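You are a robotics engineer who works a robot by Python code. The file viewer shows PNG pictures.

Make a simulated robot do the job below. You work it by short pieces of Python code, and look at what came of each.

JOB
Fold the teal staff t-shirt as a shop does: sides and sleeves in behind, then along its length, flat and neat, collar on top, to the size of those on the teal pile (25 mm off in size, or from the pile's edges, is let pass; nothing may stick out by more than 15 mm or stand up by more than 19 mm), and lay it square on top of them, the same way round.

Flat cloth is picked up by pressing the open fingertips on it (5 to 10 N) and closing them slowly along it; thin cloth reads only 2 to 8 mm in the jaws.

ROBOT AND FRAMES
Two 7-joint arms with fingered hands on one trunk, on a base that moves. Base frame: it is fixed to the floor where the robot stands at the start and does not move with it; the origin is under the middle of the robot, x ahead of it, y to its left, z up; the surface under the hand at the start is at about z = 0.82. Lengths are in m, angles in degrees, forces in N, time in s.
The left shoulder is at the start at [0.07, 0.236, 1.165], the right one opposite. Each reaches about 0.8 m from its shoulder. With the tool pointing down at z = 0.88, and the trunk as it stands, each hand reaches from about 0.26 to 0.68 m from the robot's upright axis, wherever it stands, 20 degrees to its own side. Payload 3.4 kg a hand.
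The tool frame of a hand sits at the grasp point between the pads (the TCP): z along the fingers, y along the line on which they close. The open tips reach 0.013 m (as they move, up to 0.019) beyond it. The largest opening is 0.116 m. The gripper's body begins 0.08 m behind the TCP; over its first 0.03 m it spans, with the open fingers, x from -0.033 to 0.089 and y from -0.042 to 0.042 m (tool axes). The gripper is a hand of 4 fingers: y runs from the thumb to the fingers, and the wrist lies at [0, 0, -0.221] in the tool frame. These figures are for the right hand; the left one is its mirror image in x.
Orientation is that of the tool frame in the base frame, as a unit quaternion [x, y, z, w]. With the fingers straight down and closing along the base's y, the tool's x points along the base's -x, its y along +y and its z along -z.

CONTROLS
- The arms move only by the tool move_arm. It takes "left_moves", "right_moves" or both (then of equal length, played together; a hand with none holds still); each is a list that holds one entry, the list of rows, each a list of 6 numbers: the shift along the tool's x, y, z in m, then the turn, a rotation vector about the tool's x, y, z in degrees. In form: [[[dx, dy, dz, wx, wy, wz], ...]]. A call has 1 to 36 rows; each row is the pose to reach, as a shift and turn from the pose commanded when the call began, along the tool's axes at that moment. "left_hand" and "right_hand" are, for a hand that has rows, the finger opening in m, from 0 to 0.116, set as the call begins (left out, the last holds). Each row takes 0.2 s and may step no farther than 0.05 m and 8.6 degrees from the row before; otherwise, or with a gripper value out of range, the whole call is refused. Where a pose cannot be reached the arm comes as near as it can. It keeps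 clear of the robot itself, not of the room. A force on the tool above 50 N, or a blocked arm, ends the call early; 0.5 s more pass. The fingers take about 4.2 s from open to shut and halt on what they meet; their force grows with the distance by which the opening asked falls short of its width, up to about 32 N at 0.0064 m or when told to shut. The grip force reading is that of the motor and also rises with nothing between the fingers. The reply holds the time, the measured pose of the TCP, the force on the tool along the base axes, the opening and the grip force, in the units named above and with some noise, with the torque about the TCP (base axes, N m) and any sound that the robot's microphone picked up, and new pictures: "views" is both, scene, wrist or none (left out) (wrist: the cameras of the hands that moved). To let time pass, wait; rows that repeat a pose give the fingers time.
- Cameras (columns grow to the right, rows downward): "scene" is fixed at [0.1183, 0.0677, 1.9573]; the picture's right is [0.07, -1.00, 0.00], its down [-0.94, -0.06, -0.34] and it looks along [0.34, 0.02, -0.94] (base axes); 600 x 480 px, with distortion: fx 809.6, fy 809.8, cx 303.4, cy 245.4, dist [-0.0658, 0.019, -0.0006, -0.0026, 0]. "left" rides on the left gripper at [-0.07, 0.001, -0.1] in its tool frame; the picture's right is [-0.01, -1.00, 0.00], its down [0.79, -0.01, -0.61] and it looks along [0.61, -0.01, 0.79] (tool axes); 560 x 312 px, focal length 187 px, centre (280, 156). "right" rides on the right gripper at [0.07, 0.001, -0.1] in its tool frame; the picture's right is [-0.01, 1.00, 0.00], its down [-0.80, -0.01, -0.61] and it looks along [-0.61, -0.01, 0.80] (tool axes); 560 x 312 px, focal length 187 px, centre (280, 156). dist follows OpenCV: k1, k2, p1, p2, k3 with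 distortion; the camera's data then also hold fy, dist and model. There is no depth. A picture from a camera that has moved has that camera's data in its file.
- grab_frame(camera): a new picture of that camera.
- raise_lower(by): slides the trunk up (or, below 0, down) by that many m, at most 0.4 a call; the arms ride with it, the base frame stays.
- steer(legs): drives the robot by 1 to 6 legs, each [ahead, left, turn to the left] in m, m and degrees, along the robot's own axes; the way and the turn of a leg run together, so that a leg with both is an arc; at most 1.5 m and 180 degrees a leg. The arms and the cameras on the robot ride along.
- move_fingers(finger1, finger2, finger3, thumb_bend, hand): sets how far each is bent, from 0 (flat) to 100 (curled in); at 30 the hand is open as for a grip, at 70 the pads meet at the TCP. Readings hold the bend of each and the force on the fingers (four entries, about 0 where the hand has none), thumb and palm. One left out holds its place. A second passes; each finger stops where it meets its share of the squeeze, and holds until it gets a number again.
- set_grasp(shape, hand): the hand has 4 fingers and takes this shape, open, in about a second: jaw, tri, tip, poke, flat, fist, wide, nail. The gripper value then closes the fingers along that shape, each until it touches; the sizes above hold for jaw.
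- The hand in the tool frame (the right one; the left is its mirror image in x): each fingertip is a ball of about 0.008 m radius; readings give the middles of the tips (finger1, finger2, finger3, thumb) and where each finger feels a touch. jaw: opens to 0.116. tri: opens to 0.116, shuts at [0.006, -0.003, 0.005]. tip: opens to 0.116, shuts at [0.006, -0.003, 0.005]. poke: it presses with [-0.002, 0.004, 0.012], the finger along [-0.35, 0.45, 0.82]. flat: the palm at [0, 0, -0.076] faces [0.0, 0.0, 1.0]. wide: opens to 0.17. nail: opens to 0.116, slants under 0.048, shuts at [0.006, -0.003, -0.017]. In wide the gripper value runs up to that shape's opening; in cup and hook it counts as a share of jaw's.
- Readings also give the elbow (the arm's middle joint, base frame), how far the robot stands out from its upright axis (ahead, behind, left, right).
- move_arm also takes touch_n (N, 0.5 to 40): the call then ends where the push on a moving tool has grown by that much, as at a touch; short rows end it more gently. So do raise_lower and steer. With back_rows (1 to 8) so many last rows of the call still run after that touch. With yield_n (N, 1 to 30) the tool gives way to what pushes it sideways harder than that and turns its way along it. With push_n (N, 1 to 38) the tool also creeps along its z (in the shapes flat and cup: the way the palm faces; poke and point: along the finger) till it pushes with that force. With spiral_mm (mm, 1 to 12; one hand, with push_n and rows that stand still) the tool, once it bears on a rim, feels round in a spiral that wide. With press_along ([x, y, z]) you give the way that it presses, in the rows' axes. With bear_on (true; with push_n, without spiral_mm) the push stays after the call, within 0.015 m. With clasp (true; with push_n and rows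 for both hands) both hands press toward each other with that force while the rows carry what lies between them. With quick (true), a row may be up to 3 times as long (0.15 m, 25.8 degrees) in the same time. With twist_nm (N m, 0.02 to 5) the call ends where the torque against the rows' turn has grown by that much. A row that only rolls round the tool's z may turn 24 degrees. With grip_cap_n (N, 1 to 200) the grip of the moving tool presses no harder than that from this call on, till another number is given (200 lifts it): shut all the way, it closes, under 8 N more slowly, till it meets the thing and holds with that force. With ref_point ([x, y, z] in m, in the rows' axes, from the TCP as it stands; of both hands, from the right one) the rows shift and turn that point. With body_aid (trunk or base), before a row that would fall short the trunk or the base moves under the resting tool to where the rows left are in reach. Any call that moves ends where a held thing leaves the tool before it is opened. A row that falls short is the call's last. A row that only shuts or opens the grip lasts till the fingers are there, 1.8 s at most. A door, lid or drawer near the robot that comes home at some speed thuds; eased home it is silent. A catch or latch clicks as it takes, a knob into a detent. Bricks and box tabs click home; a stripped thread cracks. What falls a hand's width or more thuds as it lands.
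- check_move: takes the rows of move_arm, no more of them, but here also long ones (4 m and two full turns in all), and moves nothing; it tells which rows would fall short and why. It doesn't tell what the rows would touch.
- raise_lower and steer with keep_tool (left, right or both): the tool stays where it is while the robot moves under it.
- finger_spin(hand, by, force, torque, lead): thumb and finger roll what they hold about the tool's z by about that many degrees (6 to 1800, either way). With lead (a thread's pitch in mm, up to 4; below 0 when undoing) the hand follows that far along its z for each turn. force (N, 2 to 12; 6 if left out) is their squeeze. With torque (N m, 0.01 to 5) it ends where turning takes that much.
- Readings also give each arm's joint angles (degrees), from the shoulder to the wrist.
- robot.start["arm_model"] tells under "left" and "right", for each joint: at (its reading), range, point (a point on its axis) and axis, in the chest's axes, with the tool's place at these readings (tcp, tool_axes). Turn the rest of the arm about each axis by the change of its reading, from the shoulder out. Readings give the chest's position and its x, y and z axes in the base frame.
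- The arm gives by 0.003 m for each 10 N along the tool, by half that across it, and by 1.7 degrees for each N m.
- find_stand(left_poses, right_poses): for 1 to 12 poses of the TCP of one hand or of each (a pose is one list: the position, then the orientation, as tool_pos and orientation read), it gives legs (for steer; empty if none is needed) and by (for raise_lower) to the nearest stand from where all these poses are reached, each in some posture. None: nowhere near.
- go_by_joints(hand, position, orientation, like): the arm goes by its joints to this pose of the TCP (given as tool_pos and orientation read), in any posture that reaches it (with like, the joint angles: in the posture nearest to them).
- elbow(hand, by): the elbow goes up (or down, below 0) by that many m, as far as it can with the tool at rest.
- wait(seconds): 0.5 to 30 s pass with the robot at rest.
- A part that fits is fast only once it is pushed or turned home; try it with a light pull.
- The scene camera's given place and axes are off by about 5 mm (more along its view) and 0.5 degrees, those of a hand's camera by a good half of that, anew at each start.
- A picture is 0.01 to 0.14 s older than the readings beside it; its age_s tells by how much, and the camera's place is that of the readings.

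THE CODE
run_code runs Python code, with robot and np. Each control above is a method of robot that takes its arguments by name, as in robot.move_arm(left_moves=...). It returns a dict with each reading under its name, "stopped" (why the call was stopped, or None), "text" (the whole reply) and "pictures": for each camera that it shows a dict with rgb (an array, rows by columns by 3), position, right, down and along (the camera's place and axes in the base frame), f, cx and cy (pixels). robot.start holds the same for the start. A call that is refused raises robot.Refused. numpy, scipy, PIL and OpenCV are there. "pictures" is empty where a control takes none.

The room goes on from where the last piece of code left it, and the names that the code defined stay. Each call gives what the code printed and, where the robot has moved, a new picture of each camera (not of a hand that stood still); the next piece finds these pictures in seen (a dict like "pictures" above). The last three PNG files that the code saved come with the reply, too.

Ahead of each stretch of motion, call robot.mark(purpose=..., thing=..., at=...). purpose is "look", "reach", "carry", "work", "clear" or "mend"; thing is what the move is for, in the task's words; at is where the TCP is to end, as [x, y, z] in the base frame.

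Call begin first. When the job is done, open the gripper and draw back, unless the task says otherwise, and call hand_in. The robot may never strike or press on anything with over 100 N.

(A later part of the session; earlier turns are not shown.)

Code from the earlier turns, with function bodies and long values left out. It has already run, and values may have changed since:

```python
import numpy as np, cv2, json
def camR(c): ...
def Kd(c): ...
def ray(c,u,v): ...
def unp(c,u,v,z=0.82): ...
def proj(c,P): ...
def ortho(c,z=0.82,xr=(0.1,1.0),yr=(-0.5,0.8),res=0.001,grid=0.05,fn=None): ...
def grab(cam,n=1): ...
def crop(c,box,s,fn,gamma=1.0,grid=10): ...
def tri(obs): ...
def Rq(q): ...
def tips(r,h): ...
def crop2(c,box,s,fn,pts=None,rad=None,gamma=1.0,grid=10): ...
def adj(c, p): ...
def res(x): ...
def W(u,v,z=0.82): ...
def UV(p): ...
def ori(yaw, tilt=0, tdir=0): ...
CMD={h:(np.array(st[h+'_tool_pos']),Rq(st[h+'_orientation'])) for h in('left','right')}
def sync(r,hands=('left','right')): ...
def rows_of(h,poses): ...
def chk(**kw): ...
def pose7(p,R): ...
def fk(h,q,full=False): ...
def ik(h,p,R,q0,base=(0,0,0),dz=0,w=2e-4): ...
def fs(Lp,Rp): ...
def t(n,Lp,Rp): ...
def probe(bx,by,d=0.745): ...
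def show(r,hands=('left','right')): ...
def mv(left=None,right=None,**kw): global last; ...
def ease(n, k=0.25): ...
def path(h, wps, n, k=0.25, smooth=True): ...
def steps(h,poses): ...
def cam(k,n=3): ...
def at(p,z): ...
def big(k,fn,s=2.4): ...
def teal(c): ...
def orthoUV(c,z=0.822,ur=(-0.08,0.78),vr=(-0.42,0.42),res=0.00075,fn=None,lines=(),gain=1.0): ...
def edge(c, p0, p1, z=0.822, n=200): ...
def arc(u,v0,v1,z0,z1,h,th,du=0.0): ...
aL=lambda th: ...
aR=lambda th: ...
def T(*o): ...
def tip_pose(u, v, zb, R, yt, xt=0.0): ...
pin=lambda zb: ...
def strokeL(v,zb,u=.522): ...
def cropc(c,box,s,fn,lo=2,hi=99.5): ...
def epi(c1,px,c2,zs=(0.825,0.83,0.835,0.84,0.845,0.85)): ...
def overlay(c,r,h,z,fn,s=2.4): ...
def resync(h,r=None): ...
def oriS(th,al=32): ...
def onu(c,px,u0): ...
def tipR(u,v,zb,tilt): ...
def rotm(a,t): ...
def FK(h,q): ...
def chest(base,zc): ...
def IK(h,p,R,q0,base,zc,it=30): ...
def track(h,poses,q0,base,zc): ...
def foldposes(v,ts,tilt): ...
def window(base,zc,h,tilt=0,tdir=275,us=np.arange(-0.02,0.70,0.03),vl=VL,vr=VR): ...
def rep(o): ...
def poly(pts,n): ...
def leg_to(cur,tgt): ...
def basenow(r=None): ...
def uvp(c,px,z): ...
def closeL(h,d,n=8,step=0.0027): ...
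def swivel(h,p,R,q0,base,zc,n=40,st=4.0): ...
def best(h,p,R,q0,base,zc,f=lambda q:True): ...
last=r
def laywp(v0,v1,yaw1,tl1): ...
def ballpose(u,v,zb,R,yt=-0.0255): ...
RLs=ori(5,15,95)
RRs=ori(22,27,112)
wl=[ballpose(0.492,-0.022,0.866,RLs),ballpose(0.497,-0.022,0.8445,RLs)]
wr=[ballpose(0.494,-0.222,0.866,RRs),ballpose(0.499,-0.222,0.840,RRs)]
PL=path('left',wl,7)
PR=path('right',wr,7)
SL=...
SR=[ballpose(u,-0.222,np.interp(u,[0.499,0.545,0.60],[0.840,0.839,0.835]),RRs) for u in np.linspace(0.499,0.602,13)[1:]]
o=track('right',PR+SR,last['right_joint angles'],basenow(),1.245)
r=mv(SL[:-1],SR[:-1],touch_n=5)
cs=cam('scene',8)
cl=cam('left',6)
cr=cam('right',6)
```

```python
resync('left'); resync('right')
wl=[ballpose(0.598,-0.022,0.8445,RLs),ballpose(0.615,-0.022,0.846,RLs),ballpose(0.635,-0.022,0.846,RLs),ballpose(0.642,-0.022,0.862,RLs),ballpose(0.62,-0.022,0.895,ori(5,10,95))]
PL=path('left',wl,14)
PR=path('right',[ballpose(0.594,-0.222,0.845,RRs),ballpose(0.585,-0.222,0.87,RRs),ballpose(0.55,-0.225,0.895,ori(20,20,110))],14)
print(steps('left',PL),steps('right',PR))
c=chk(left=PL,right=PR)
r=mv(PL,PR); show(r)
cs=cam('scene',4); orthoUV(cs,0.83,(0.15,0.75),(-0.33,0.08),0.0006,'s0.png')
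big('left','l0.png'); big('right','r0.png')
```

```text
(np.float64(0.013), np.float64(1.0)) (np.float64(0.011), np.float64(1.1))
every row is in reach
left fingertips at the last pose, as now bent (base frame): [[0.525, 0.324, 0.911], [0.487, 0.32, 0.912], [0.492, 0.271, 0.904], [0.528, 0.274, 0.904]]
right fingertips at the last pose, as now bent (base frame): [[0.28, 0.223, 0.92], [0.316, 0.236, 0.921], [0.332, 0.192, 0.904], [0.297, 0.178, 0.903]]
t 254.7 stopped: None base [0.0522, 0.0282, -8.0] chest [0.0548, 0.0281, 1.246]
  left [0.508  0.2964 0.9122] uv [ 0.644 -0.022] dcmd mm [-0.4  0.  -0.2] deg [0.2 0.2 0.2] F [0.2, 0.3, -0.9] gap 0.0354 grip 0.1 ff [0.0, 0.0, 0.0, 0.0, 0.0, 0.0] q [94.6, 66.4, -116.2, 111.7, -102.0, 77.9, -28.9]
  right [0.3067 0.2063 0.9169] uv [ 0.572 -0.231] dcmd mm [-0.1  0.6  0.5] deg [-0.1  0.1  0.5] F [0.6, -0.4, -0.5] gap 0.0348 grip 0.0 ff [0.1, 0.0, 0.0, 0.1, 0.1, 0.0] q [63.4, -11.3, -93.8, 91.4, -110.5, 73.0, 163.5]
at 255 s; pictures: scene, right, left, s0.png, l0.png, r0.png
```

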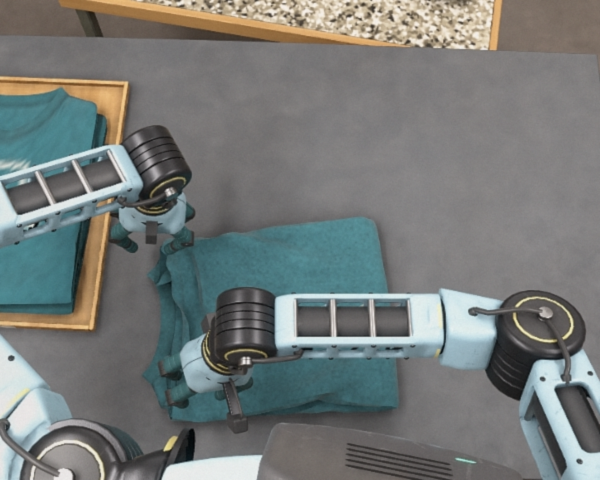

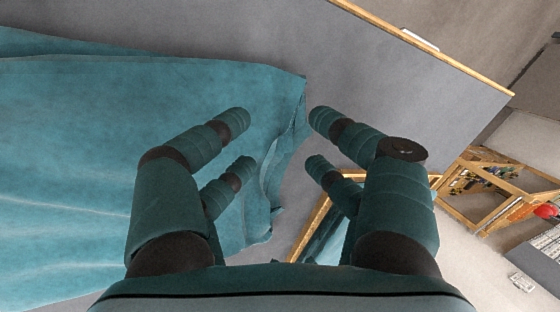

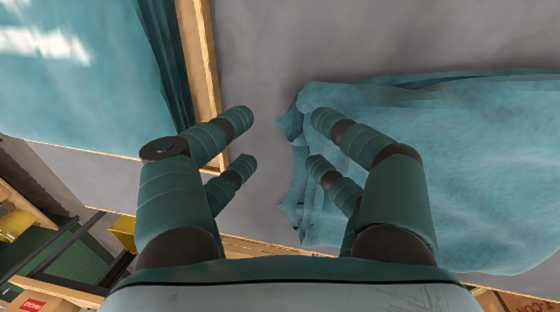

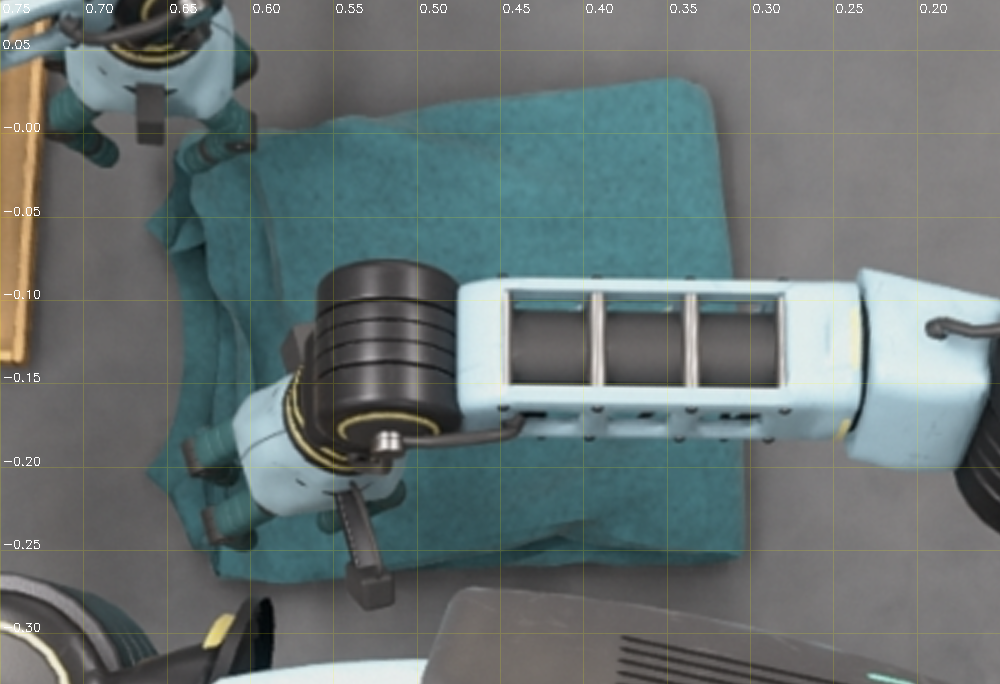

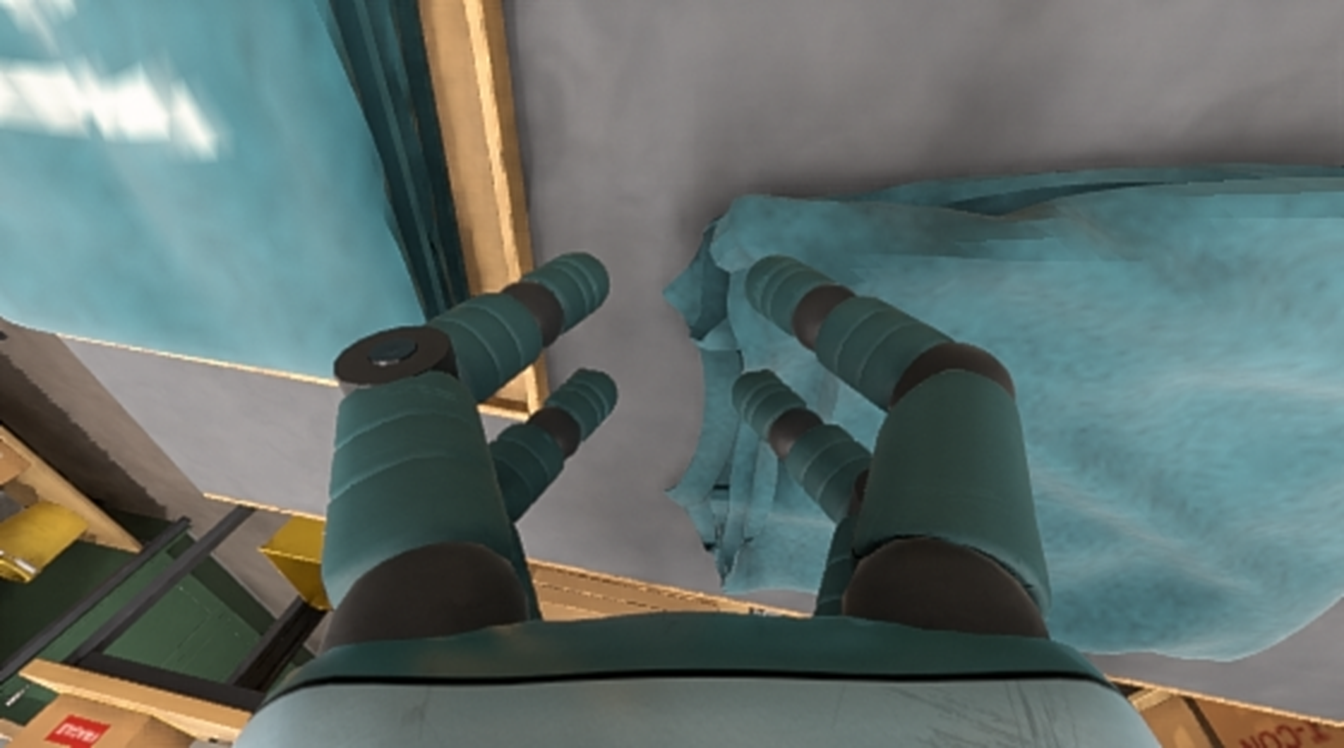

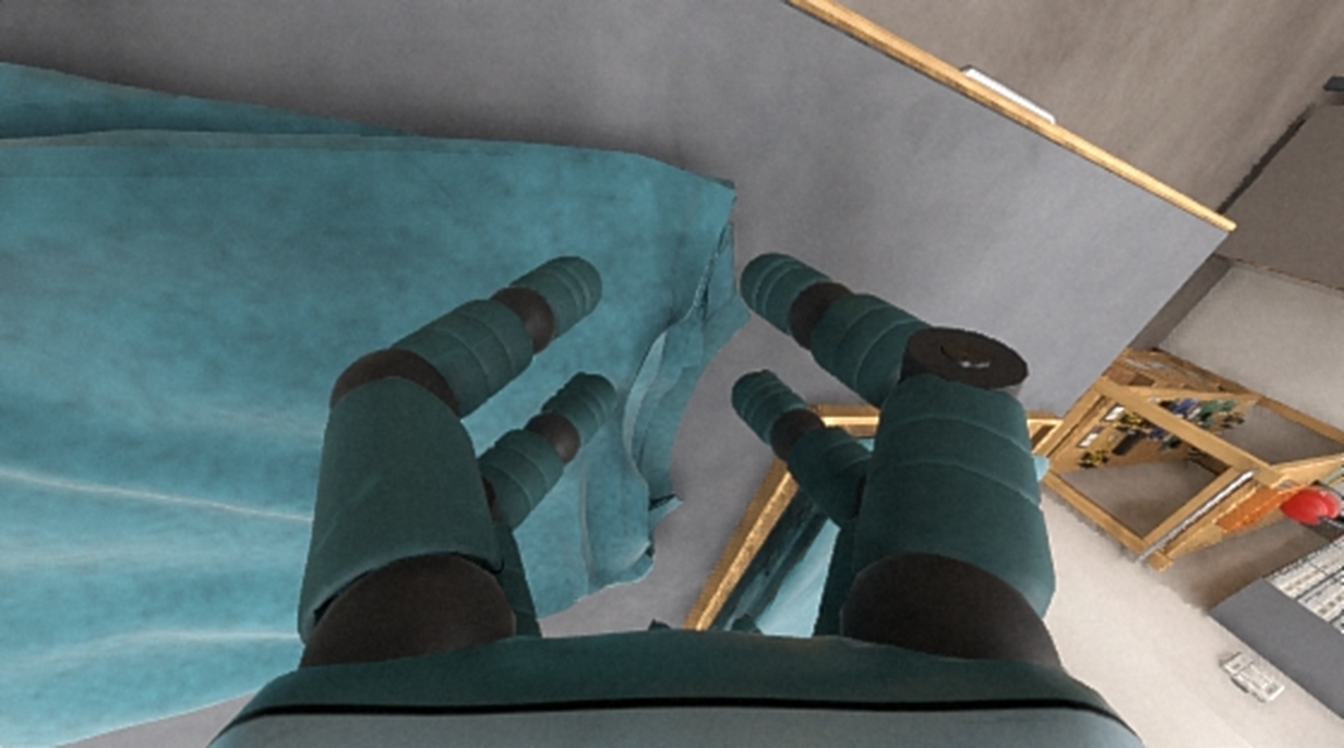

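```python
Y9=ori(9)
PL=path('left',[(W(0.48,-0.015,0.915),ori(7,4,95)),(W(0.375,-0.011,0.89),Y9),(W(0.354,-0.010,0.863),Y9)],14)
PR=path('right',[(W(0.45,-0.225,0.915),ori(15,9,110)),(W(0.36,-0.218,0.89),ori(10)),(W(0.338,-0.216,0.863),Y9)],14)
print(steps('left',PL),steps('right',PR))
c=chk(left=PL,right=PR)
if 'every row is in reach' in c['text']:
    robot.mark(purpose='reach',thing='fold end of the teal t-shirt',at=list(map(float,PR[-1][0])))
    r=mv(PL,PR); show(r)
    cs=cam('scene',4); cl=cam('left',4); cr=cam('right',4)
    orthoUV(cs,0.83,(0.15,0.75),(-0.33,0.08),0.0006,'s0.png')
    big('left','l0.png'); big('right','r0.png')
```

```text
(np.float64(0.03), np.float64(1.2)) (np.float64(0.024), np.float64(2.5))
every row is in reach
left fingertips at the last pose, as now bent (base frame): [[0.561, 0.037, 0.858], [0.524, 0.03, 0.859], [0.532, -0.019, 0.858], [0.569, -0.014, 0.859]]
right fingertips at the last pose, as now bent (base frame): [[0.321, -0.004, 0.859], [0.358, 0.002, 0.859], [0.367, -0.047, 0.859], [0.329, -0.054, 0.859]]
t 258.8 stopped: None base [0.0522, 0.0282, -8.0] chest [0.0552, 0.0259, 1.2459]
  left [0.5468 0.0088 0.8627] uv [ 0.354 -0.009] dcmd mm [ 1.1  0.5 -0.3] deg [-0.1  0.2  0.1] F [-0.5, -0.3, -0.5] gap 0.0354 grip 0.1 ff [0.0, 0.0, 0.0, 0.0, 0.1, 0.1] q [81.7, 17.4, -107.9, 78.0, -93.8, 68.5, -10.0]
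  right [ 0.3436 -0.0254  0.8636] uv [ 0.338 -0.214] dcmd mm [1.7 0.2 0.6] deg [ 0.1 -0.1  0.6] F [0.0, 0.0, 0.6] gap 0.0348 grip 0.0 ff [0.1, 0.0, 0.0, 0.0, 0.0, 0.1] q [67.4, 21.2, -101.3, 115.8, -118.0, 82.4, 170.6]
at 259 s; pictures: scene, right, left, s0.png, l0.png, r0.png
```

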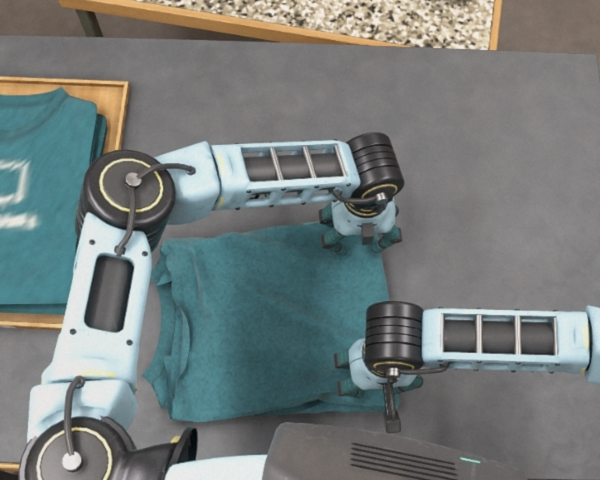

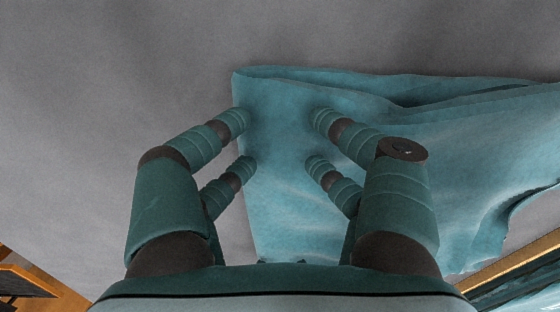

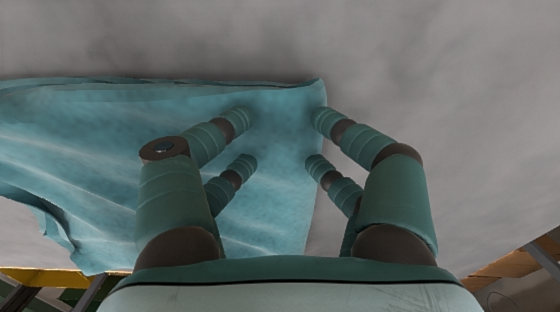

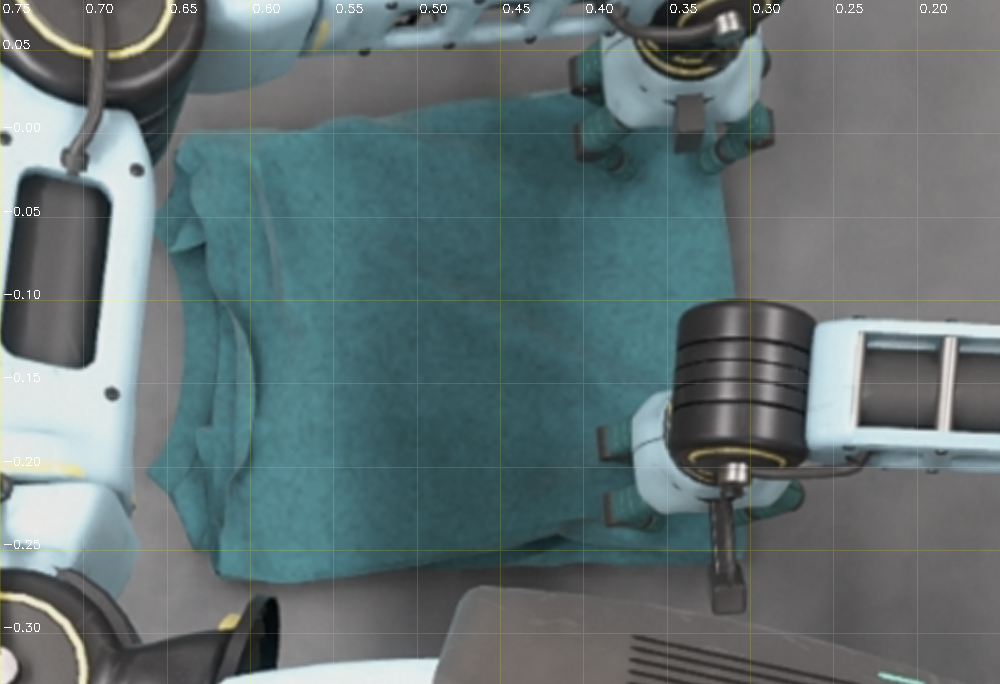

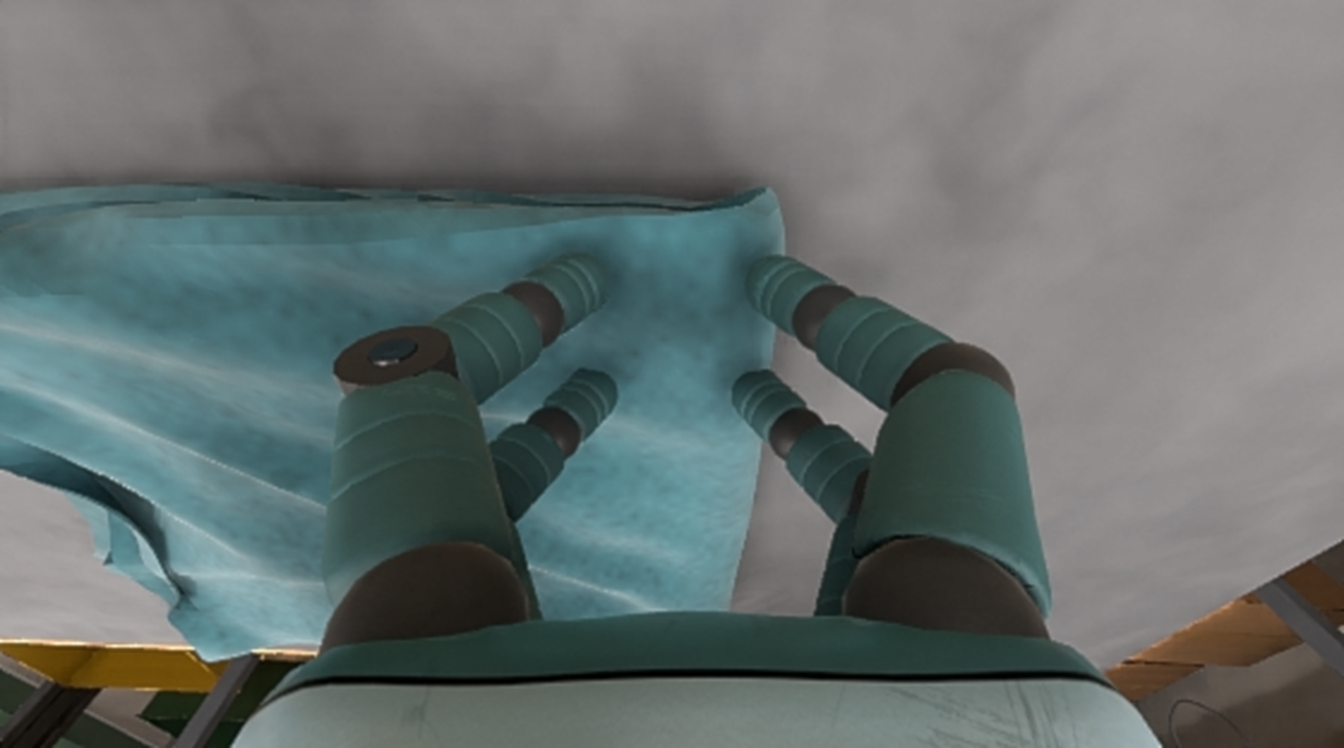

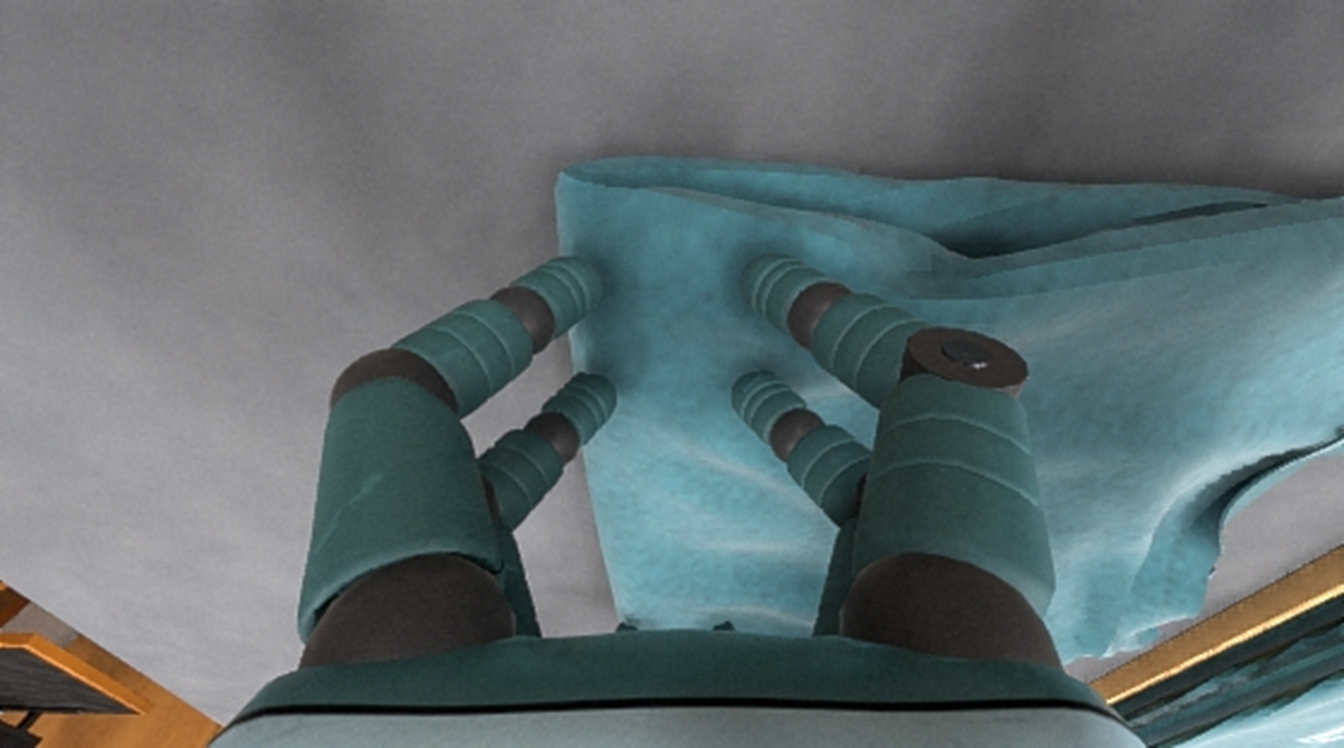

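```python
for nm,c,pts in (('L',cl,[(768,188),(784,245),(773,350),(760,465),(740,570)]),('R',cr,[(557,180),(561,255),(572,345),(587,470),(607,580)])):
    for px in pts:
        print(nm,px,[uvp(c,(px[0]/2.4,px[1]/2.4),z) for z in (0.823,0.828,0.833)])
for h in ('left','right'): print(h,[np.round(UV(p),4) for p in tips(last,h)])
# carry model
def pair(c,az,tilt,half=0.104):
    d=np.array([np.cos(np.radians(az)),np.sin(np.radians(az)),0]); R=ori(az,tilt,az-90); c=np.array(c,float)
    return (c+half*d,R),(c-half*d,R)
B=basenow(); c0=(W(0.37,-0.010,0.84)+W(0.354,-0.216,0.84))/2; print(c0)
keys=[(c0,9,0),(c0+[0.0,0.03,0.12],12,3),(c0+[0.015,0.04,0.24],22,10),(c0+[0.05,0.02,0.33],42,22),((0.55,-0.02,1.205),65,35),((0.58,-0.045,1.21),82,45)]
def keyinterp(keys,n):
    K=np.array([np.r_[k[0],k[1],k[2]] for k in keys]); d=np.r_[0,np.cumsum(np.linalg.norm(np.diff(K*[1,1,1,0.003,0.003],axis=0),axis=1))]
    from scipy.interpolate import PchipInterpolator
    f=PchipInterpolator(d,K); return f(ease(n)*d[-1])
S=keyinterp(keys,26); PP=[pair(s[:3],s[3],s[4]) for s in S]
for i,h in enumerate(('left','right')):
    o=track(h,[p[i] for p in PP],last[h+'_joint angles'],B,1.245); print(h,rep(o),np.round(o[12][0]),np.round(o[-1][0]))
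    for C in [(-0.06,0.545,2.3),(-0.045,0.545,2.3)]:
      for zc in (1.245,1.15):
        k2=[((0.48,0.566,1.21),92.3,45),((0.65,0.56,1.20),92.3,70),((0.765,0.563,1.175),92.3,88),((0.75,0.563,1.145),92.3,88),((0.6,0.556,1.0),92.3,65),((0.47,0.551,0.882),92.3,45)]
        S2=keyinterp(k2,30); o2=track(h,[pair(s[:3],s[3],s[4])[i] for s in S2],o[-1][0],C,zc); print('   ',C,zc,rep(o2),np.round(o2[12][0]),np.round(o2[-1][0]))
```

```text
L (768, 188) [array([0.3267, 0.0265]), array([0.3279, 0.0277]), array([0.329, 0.029])]
L (784, 245) [array([0.3179, 0.0097]), array([0.3193, 0.0116]), array([0.3208, 0.0134])]
L (773, 350) [array([ 0.3124, -0.0306]), array([ 0.314 , -0.0273]), array([ 0.3157, -0.024 ])]
L (760, 465) [array([ 0.3041, -0.0947]), array([ 0.3061, -0.089 ]), array([ 0.308 , -0.0834])]
L (740, 570) [array([ 0.2971, -0.1867]), array([ 0.2993, -0.1778]), array([ 0.3015, -0.1688])]
R (557, 180) [array([ 0.3024, -0.2465]), array([ 0.3035, -0.2478]), array([ 0.3046, -0.2491])]
R (561, 255) [array([ 0.3018, -0.2236]), array([ 0.3029, -0.2257]), array([ 0.304 , -0.2279])]
R (572, 345) [array([ 0.3032, -0.1889]), array([ 0.3043, -0.1923]), array([ 0.3054, -0.1957])]
R (587, 470) [array([ 0.3059, -0.1199]), array([ 0.3069, -0.1258]), array([ 0.3078, -0.1316])]
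R (607, 580) [array([ 0.3137, -0.0222]), array([ 0.3144, -0.0317]), array([ 0.3151, -0.0411])]
left [array([0.3806, 0.0081]), array([ 0.3788, -0.0295]), array([ 0.3278, -0.0265]), array([0.3299, 0.0112])]
right [array([ 0.3623, -0.2356]), array([ 0.3638, -0.1975]), array([ 0.3144, -0.1934]), array([ 0.3108, -0.2301])]
[0.44237962 0.00727388 0.84      ]
left .......................... [103.  45. -93. 103. -80.  82.   1.] [ 116.   41.  -94.  117. -111.   82.   78.]
    (-0.06, 0.545, 2.3) 1.245 ...........lXXXXXXllll........ [ 102.   -1. -140.   44. -162.   35.  125.] [  92.   22. -132.  106. -154.   61.  119.]
    (-0.06, 0.545, 2.3) 1.15 ..............lll............. [ 110.    3. -132.   46. -151.   32.  109.] [ 103.   29. -124.  116. -142.   66.  109.]
    (-0.045, 0.545, 2.3) 1.245 ...........lXXXXXXllll........ [ 106.    2. -140.   53. -163.   40.  128.] [  93.   22. -133.  109. -155.   64.  121.]
    (-0.045, 0.545, 2.3) 1.15 ..............lll............. [ 114.    5. -132.   55. -153.   36.  112.] [ 103.   29. -125.  120. -143.   68.  111.]
right .....lllXX................ [ 136.    3. -109.  111.  -55.   74.  149.] [ 129.   38. -109.  116. -104.   72.   81.]
    (-0.06, 0.545, 2.3) 1.245 ...........XXXXXXXXXllllll.... [ 104.    3. -140.   48. -163.   35.  127.] [  92.   28. -132.  109. -157.   60.  117.]
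    (-0.06, 0.545, 2.3) 1.15 .............XXXll............ [ 112.    7. -132.   51. -154.   32.  111.] [ 103.   36. -125.  119. -145.   64.  106.]
    (-0.045, 0.545, 2.3) 1.245 ...........XXXXXXXXXllllllllll [ 107.    5. -141.   56. -163.   39.  128.] [  93.   28. -133.  112. -158.   62.  119.]
    (-0.045, 0.545, 2.3) 1.15 .............XXXll............ [ 115.   10. -133.   58. -156.   35.  114.] [ 103.   36. -125.  122. -146.   66.  108.]
at 259 s; pictures: none, as the robot has not moved
```

```python
C=(-0.072,0.545,2.3)
for zc in (1.245,1.17,1.10):
    for c_,tl in (((0.75,0.563,1.18),80),((0.745,0.563,1.15),80),((0.66,0.56,1.06),68),((0.56,0.556,0.96),55),((0.47,0.551,0.882),45)):
        s=''
        for i,h in enumerate(('left','right')):
            p,R=pair(c_,92.3,tl)[i]
            o=swivel(h,p,R,[100,5,-120,55,-140,35,105],C,zc,n=40,st=5)
            g=[x for x in o if x[0]>5]
            if g:
                m,q=max(o,key=lambda x:x[0]); s+=f"  {h[0]} m={m:.0f} {np.round(q).astype(int)} q1 range {min(x[1][0] for x in g):.0f}..{max(x[1][0] for x in g):.0f}"
            else: s+=f"  {h[0]} none"
        print(zc,c_,tl,s)
```

```text
1.245 (0.75, 0.563, 1.18) 80   l m=14 [ 104    2 -133   46 -149   32  108] q1 range 96..106  r m=11 [ 105    7 -133   51 -153   31  110] q1 range 98..108
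1.245 (0.745, 0.563, 1.15) 80   l m=10 [ 103    2 -137   48 -153   33  116] q1 range 99..104  r m=7 [ 104    6 -137   52 -157   32  119] q1 range 103..105
1.245 (0.66, 0.56, 1.06) 68   l m=11 [ 106   12 -134   77 -153   45  116] q1 range 96..109  r m=9 [ 108   14 -138   79 -155   43  120] q1 range 99..110
1.245 (0.56, 0.556, 0.96) 55   l m=12 [ 101   18 -133   94 -152   53  117] q1 range 85..107  r m=10 [ 102   22 -135   97 -154   52  117] q1 range 88..106
1.245 (0.47, 0.551, 0.882) 45   l m=11 [  95   18 -136  103 -152   58  122] q1 range 79..99  r m=9 [  97   24 -138  106 -155   56  122] q1 range 85..99
1.17 (0.75, 0.563, 1.18) 80   l m=24 [ 107    5 -120   46 -140   33   87] q1 range 94..113  r m=22 [ 110    9 -125   50 -140   31   91] q1 range 92..115
1.17 (0.745, 0.563, 1.15) 80   l m=19 [ 107    6 -125   50 -145   34   97] q1 range 94..112  r m=18 [ 110   10 -129   54 -146   32  101] q1 range 95..113
1.17 (0.66, 0.56, 1.06) 68   l m=20 [ 111   17 -126   80 -144   47  102] q1 range 86..120  r m=18 [ 112   22 -127   83 -146   45  102] q1 range 84..119
1.17 (0.56, 0.556, 0.96) 55   l m=21 [ 107   24 -125  100 -143   57  105] q1 range 72..120  r m=19 [ 108   29 -127  103 -145   55  104] q1 range 70..119
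1.17 (0.47, 0.551, 0.882) 45   l m=19 [ 102   26 -128  112 -144   62  111] q1 range 63..113  r m=17 [ 104   32 -130  115 -146   60  110] q1 range 61..113
1.1 (0.75, 0.563, 1.18) 80   l m=27 [ 107    4 -102   38 -134   37   64] q1 range 95..118  r m=32 [ 111    9 -111   43 -130   34   68] q1 range 93..120
1.1 (0.745, 0.563, 1.15) 80   l m=29 [ 110    6 -115   45 -135   35   78] q1 range 93..118  r m=28 [ 111   11 -116   50 -136   34   79] q1 range 91..120
1.1 (0.66, 0.56, 1.06) 68   l m=28 [ 114   20 -117   80 -136   50   88] q1 range 81..128  r m=28 [ 115   25 -118   83 -136   48   87] q1 range 77..129
1.1 (0.56, 0.556, 0.96) 55   l m=29 [ 111   29 -116  103 -135   61   93] q1 range 64..131  r m=29 [ 112   34 -118  105 -135   59   92] q1 range 59..130
1.1 (0.47, 0.551, 0.882) 45   l m=27 [ 104   33 -116  117 -136   69   99] q1 range 54..128  r m=24 [ 108   38 -121  120 -136   65   99] q1 range 49..126
at 259 s; pictures: none, as the robot has not moved
```

```python
YL=ori(11.5); YR=ori(8.5)
PL=path('left',[(W(0.3500,-0.0105,0.842),YL)],5); PR=path('right',[(W(0.3360,-0.2155,0.842),YR)],5)
c=chk(left=PL,right=PR)
r=mv(PL,PR); show(r)
r=mv([CMD['left']]*5,[CMD['right']]*5,push_n=7); show(r)
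for h in ('left','right'): print(h,[np.round(UV(p),4) for p in tips(last,h)])
big('left','l0.png'); big('right','r0.png')
```

```text
every row is in reach
left fingertips at the last pose, as now bent (base frame): [[0.56, 0.033, 0.837], [0.523, 0.025, 0.838], [0.533, -0.024, 0.837], [0.569, -0.017, 0.838]]
right fingertips at the last pose, as now bent (base frame): [[0.322, -0.006, 0.838], [0.359, 0.0, 0.838], [0.367, -0.049, 0.838], [0.33, -0.056, 0.838]]
t 260.4 stopped: None base [0.0522, 0.0282, -8.0] chest [0.0542, 0.0259, 1.246]
  left [0.5466 0.0048 0.8438] uv [ 0.35  -0.009] dcmd mm [1.1 0.5 1.8] deg [ 0.1  0.2 -0. ] F [-0.9, 0.6, 3.8] gap 0.0356 grip 0.0 ff [0.0, 0.0, 0.0, 0.0, 0.1, 0.0] q [79.4, 15.3, -108.5, 74.5, -94.6, 67.0, -8.4]
  right [ 0.344  -0.028   0.8439] uv [ 0.335 -0.214] dcmd mm [ 1.5 -0.4  1.9] deg [0.1 0.  0.6] F [-0.5, 0.1, 3.3] gap 0.0351 grip 0.0 ff [0.1, 0.1, 0.0, 0.0, 0.0, 0.0] q [65.5, 21.4, -102.8, 113.5, -120.1, 80.3, 169.9]
t 262.1 stopped: None base [0.0522, 0.0282, -8.0] chest [0.0536, 0.0258, 1.246]
  left [0.5464 0.0046 0.8429] uv [ 0.35 -0.01] dcmd mm [0.9 0.3 0.9] deg [ 0.1  0.1 -0. ] F [-0.6, 0.4, 5.9] gap 0.034 grip 0.0 ff [0.1, 0.0, 0.0, 0.0, 0.0, 0.0] q [79.3, 15.2, -108.5, 74.3, -94.7, 66.8, -8.4]
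  right [ 0.3442 -0.0282  0.8424] uv [ 0.335 -0.214] dcmd mm [ 1.7 -0.6  0.4] deg [0.2 0.  0.7] F [-1.2, -0.3, 6.3] gap 0.0348 grip 0.2 ff [0.0, 0.0, 0.1, 0.1, 0.0, 0.0] q [65.4, 21.4, -102.9, 113.2, -120.3, 80.1, 169.7]
left [array([0.3785, 0.0059]), array([ 0.3739, -0.031 ]), array([ 0.322 , -0.0254]), array([0.3276, 0.0126])]
right [array([ 0.3602, -0.2339]), array([ 0.3617, -0.1977]), array([ 0.311 , -0.1929]), array([ 0.3081, -0.23  ])]
at 264 s; pictures: scene, right, left, l0.png, r0.png
```

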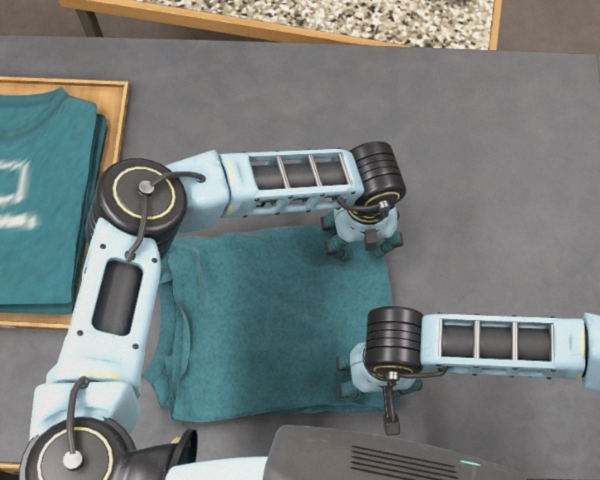

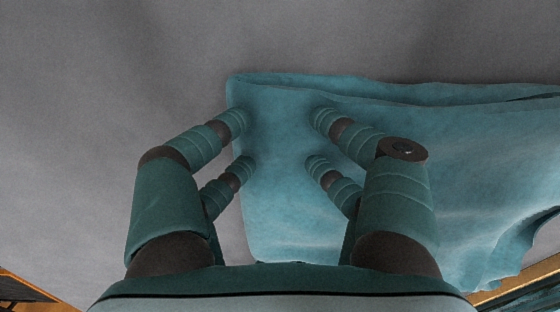

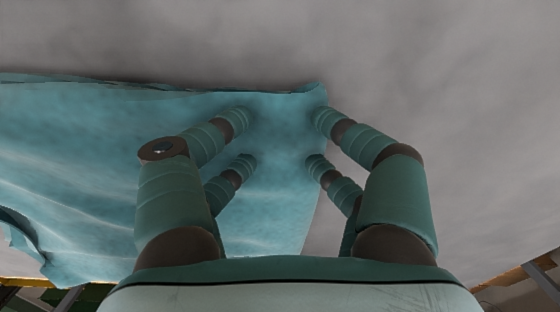

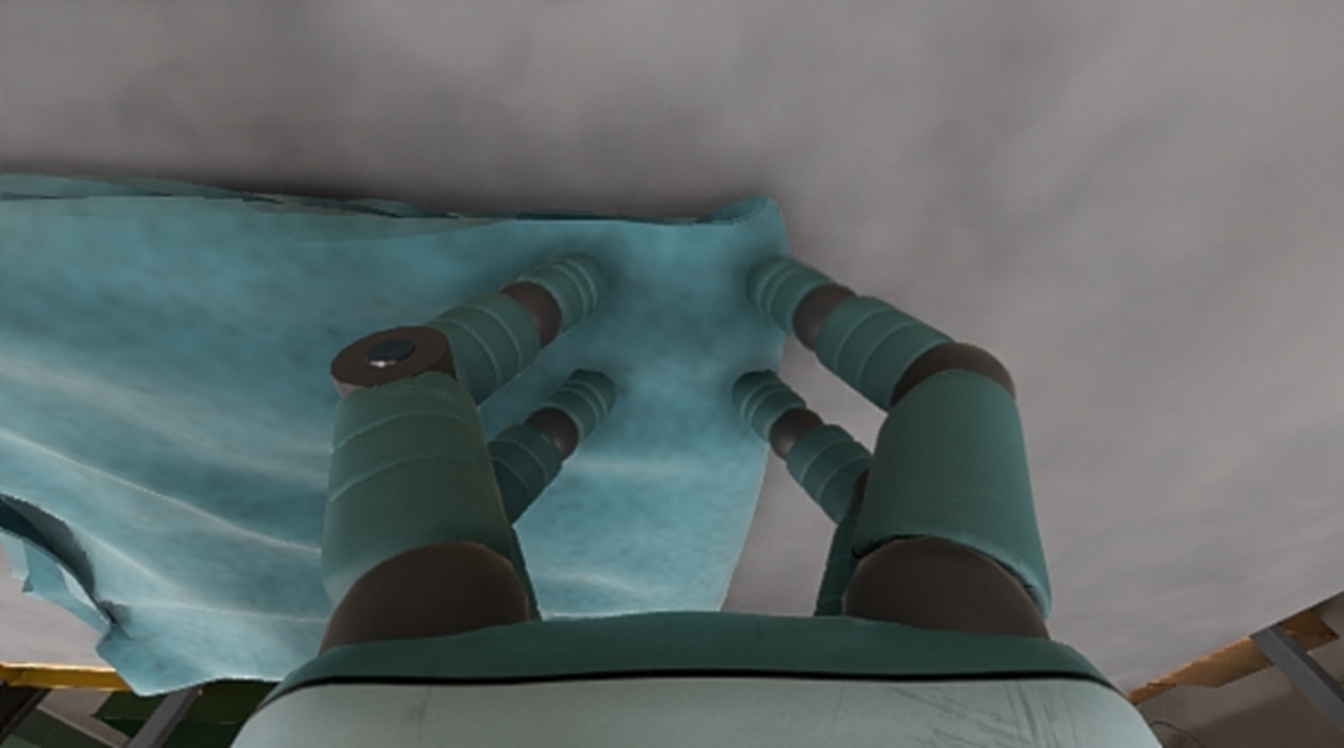

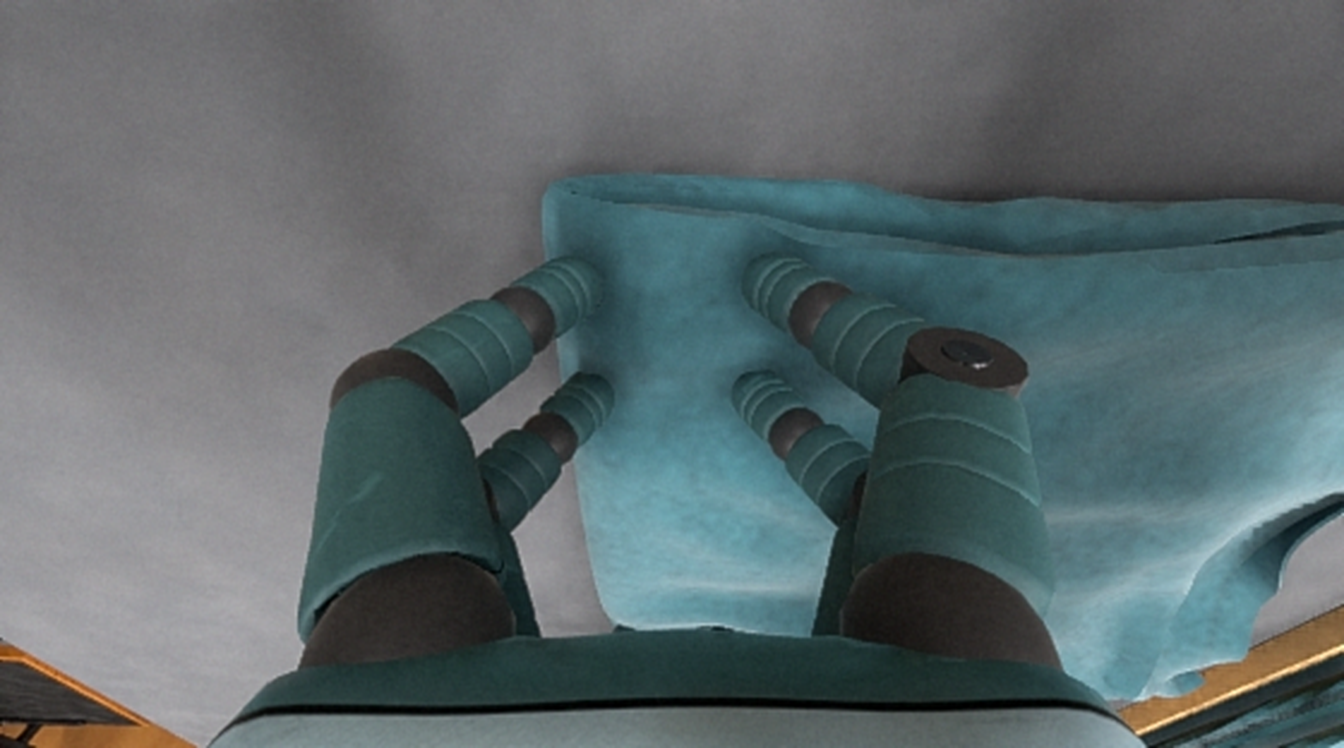

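```python
YAW={'left':12.5,'right':8.0}
EDGE={'left':W(0.3167,-0.008,0),'right':W(0.3036,-0.2125,0)}
def edir(h): a=np.radians(YAW[h]+90); return np.array([np.cos(a),np.sin(a),0])
def innerpose(h,L,zc,D,t):
    R=ori(YAW[h],t,YAW[h]+90); b=EDGE[h]+edir(h)*L; b=np.array([b[0],b[1],zc])
    return (b-R@np.array([0,D/2,0.005]),R)
resync('left'); resync('right')
P={}
for h in ('left','right'):
    p,R=CMD[h]
    P[h]=path(h,[(p+np.array([0,0,0.011])-edir(h)*0.002,R),innerpose(h,0.040,0.851,0.051,9.5),innerpose(h,0.038,0.8362,0.051,9.7)],10)
print(steps('left',P['left']),steps('right',P['right']))
c=chk(left=P['left'],right=P['right'])
if 'every row is in reach' in c['text']:
    r=mv(P['left'],P['right']); show(r)
    for h in ('left','right'): print(h,[(round(float((p-EDGE[h])@edir(h)),4),round(float(p[2]),4)) for p in tips(last,h)])
    cl=cam('left',4); cr=cam('right',4)
    cropc(cl,(200,55,400,230),5,'l0.png'); cropc(cr,(160,55,360,230),5,'r0.png')
```

```text
(np.float64(0.007), np.float64(1.9)) (np.float64(0.007), np.float64(1.9))
every row is in reach
left fingertips at the last pose, as now bent (base frame): [[0.561, 0.013, 0.833], [0.524, 0.005, 0.833], [0.535, -0.044, 0.825], [0.573, -0.037, 0.826]]
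right fingertips at the last pose, as now bent (base frame): [[0.325, -0.024, 0.834], [0.362, -0.019, 0.834], [0.37, -0.068, 0.826], [0.332, -0.074, 0.826]]
t 266.4 stopped: None base [0.0522, 0.0282, -8.0] chest [0.0534, 0.0254, 1.2462]
  left [ 0.5486 -0.0177  0.8373] uv [ 0.328 -0.009] dcmd mm [ 0.3 -0.7  0.5] deg [-0.1 -0.3  0.2] F [0.4, 0.0, 8.1] gap 0.0346 grip 0.1 ff [0.0, 0.0, 0.1, 0.0, 3.5, 0.0] q [77.3, 1.0, -109.6, 56.4, -92.3, 76.0, -10.6]
  right [ 0.3467 -0.0476  0.8379] uv [ 0.316 -0.213] dcmd mm [0.  0.1 1.1] deg [-0.1 -0.2  0.6] F [0.5, -1.1, 8.0] gap 0.0354 grip 0.1 ff [0.0, 0.1, 4.2, 0.1, 1.0, 0.1] q [63.0, 32.6, -101.0, 117.1, -119.9, 69.9, 162.3]
left [(0.0385, 0.8373), (0.0376, 0.8365), (-0.0129, 0.8287), (-0.0125, 0.8283)]
right [(0.0387, 0.8372), (0.038, 0.837), (-0.0114, 0.8286), (-0.0128, 0.83)]
at 266 s; pictures: scene, right, left, l0.png, r0.png
```

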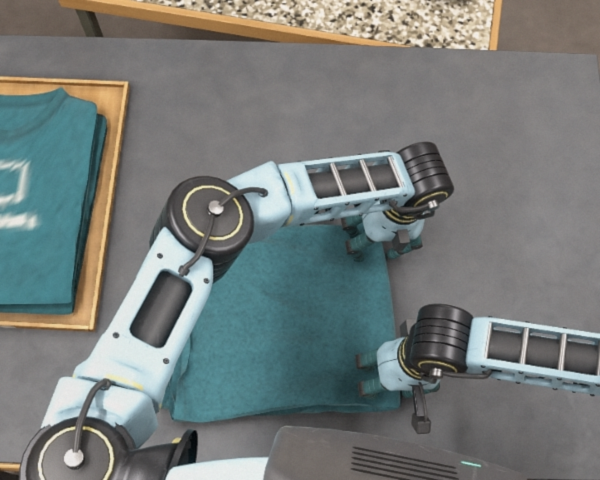

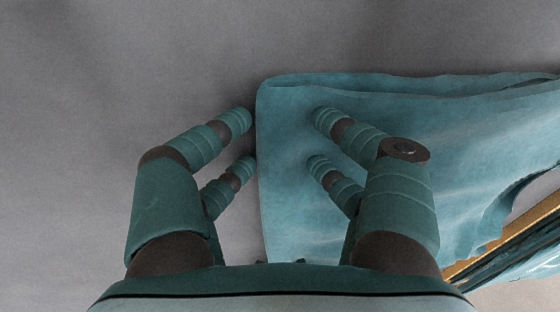

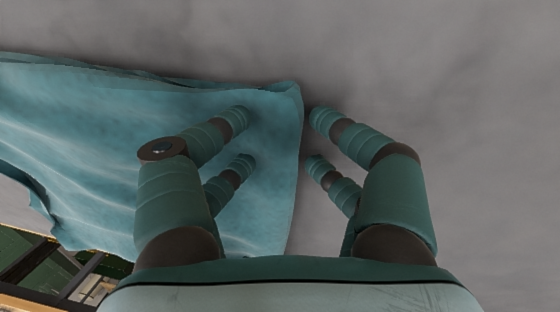

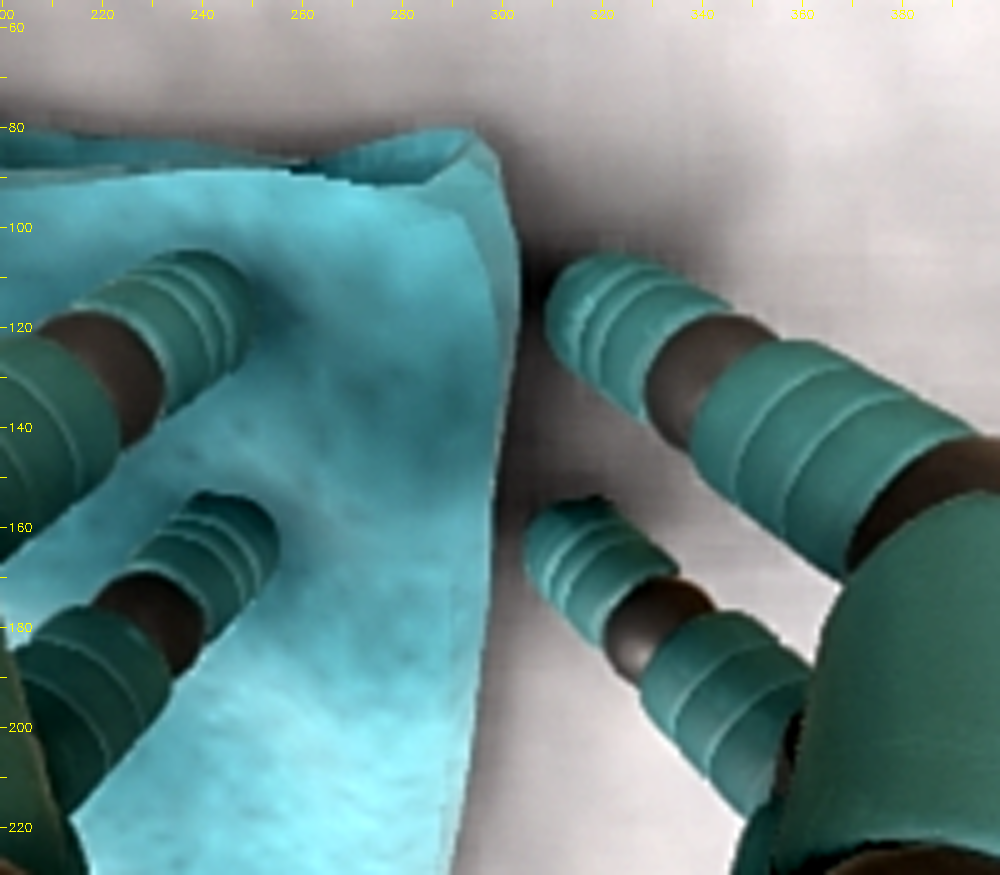

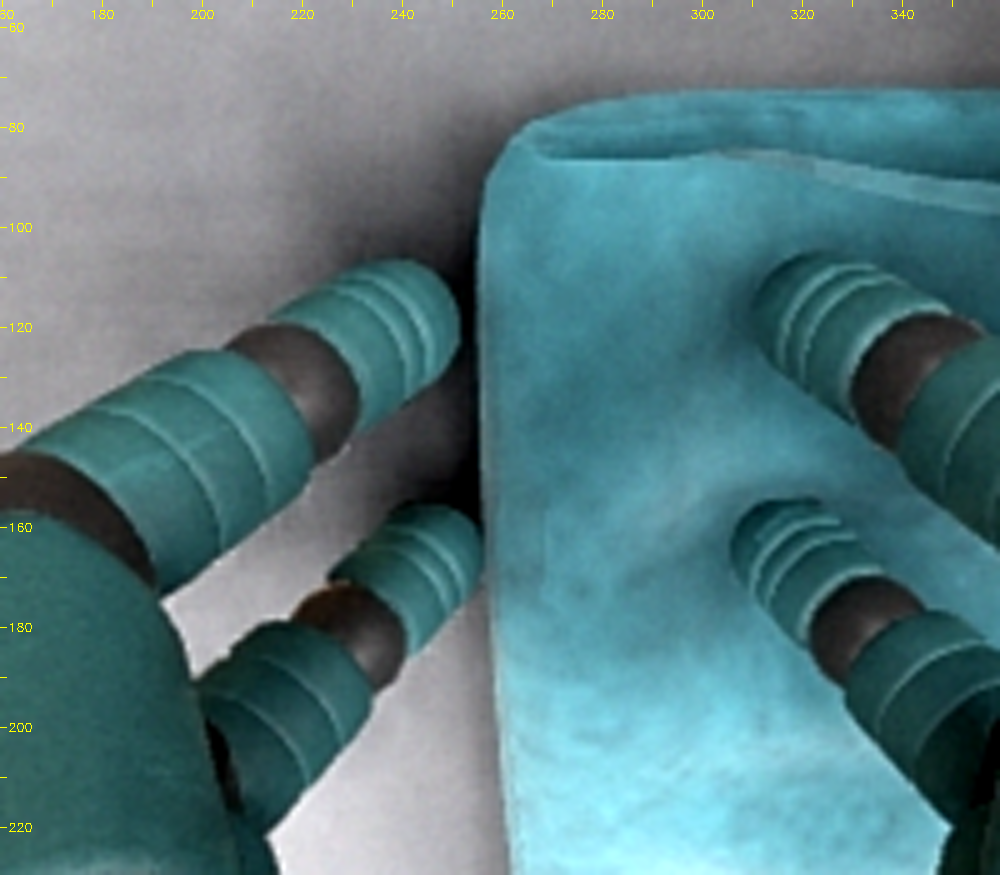

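```python
def stage(D0,D1,z0,z1,n,zin=0.8362,L=0.038):
    out={}
    for h in ('left','right'):
        out[h]=[]
        for i in range(n):
            D=max(D1[h],D0[h]-0.0055*(i+1)); zo=z0+(z1-z0)*(i+1)/n
            out[h].append(innerpose(h,L,zin,D,np.degrees(np.arcsin((zin-zo)/D))))
    return out
robot.mark(purpose='reach',thing='fold end of the teal t-shirt',at=list(map(float,innerpose('right',0.038,0.8362,0.026,0)[0])))
D0={'left':0.051,'right':0.051}; D1={'left':0.0425,'right':0.045}
S=stage(D0,D1,0.8276,0.8282,3)
r=mv(S['left'],S['right'],left_hand=D1['left']-0.016,right_hand=D1['right']-0.016); show(r)
S=stage(D1,D1,0.8282,0.8345,3)
r=mv(S['left'],S['right']); show(r)
for h in ('left','right'): print(h,[(round(float((p-EDGE[h])@edir(h)),4),round(float(p[2]),4)) for p in tips(last,h)])
cl=cam('left',4); cr=cam('right',4)
cropc(cl,(200,55,400,230),5,'l0.png'); cropc(cr,(160,55,360,230),5,'r0.png')
```

```text
t 267.8 stopped: None base [0.0522, 0.0281, -8.0] chest [0.054, 0.0243, 1.246]
  left [ 0.5477 -0.0149  0.8363] uv [ 0.331 -0.01 ] dcmd mm [ 0.3 -2.  -0.8] deg [0.2 0.1 0.1] F [0.5, -2.1, 4.9] gap 0.0175 grip 2.0 ff [0.0, 0.1, 0.1, 0.0, 0.1, 0.0] q [77.1, 0.3, -109.8, 55.2, -91.9, 77.2, -11.4]
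  right [ 0.3462 -0.0462  0.8369] uv [ 0.317 -0.213] dcmd mm [-0.1 -1.4 -0.2] deg [ 0.  -0.3  0.5] F [0.6, -2.5, 6.8] gap 0.017 grip 0.7 ff [0.0, 0.0, 0.0, 0.1, 0.0, 0.0] q [62.6, 32.8, -100.9, 117.2, -120.1, 69.3, 162.3]
t 269.4 stopped: None base [0.0522, 0.0282, -8.0] chest [0.0542, 0.0253, 1.2459]
  left [ 0.5473 -0.0134  0.8389] uv [ 0.332 -0.01 ] dcmd mm [-0.  -0.9 -1.4] deg [0.4 0.  0. ] F [-0.5, -0.8, 3.7] gap 0.0151 grip 0.5 ff [0.0, 0.0, 0.0, 0.0, 0.0, 0.0] q [78.3, 9.2, -108.5, 67.5, -93.9, 69.4, -8.1]
  right [ 0.3464 -0.045   0.8399] uv [ 0.318 -0.213] dcmd mm [ 0.2 -0.6 -0.4] deg [ 0.  -0.2  0.6] F [-0.1, -0.9, 3.3] gap 0.017 grip 0.3 ff [0.0, 0.0, 0.0, 0.0, 0.0, 0.0] q [64.2, 26.5, -102.0, 115.5, -121.3, 77.9, 167.4]
left [(0.0292, 0.8369), (0.0295, 0.8354), (-0.0001, 0.8329), (0.0009, 0.8342)]
right [(0.0274, 0.8368), (0.0287, 0.8369), (-0.0, 0.8355), (-0.0013, 0.8357)]
at 270 s; pictures: scene, right, left, l0.png, r0.png
```

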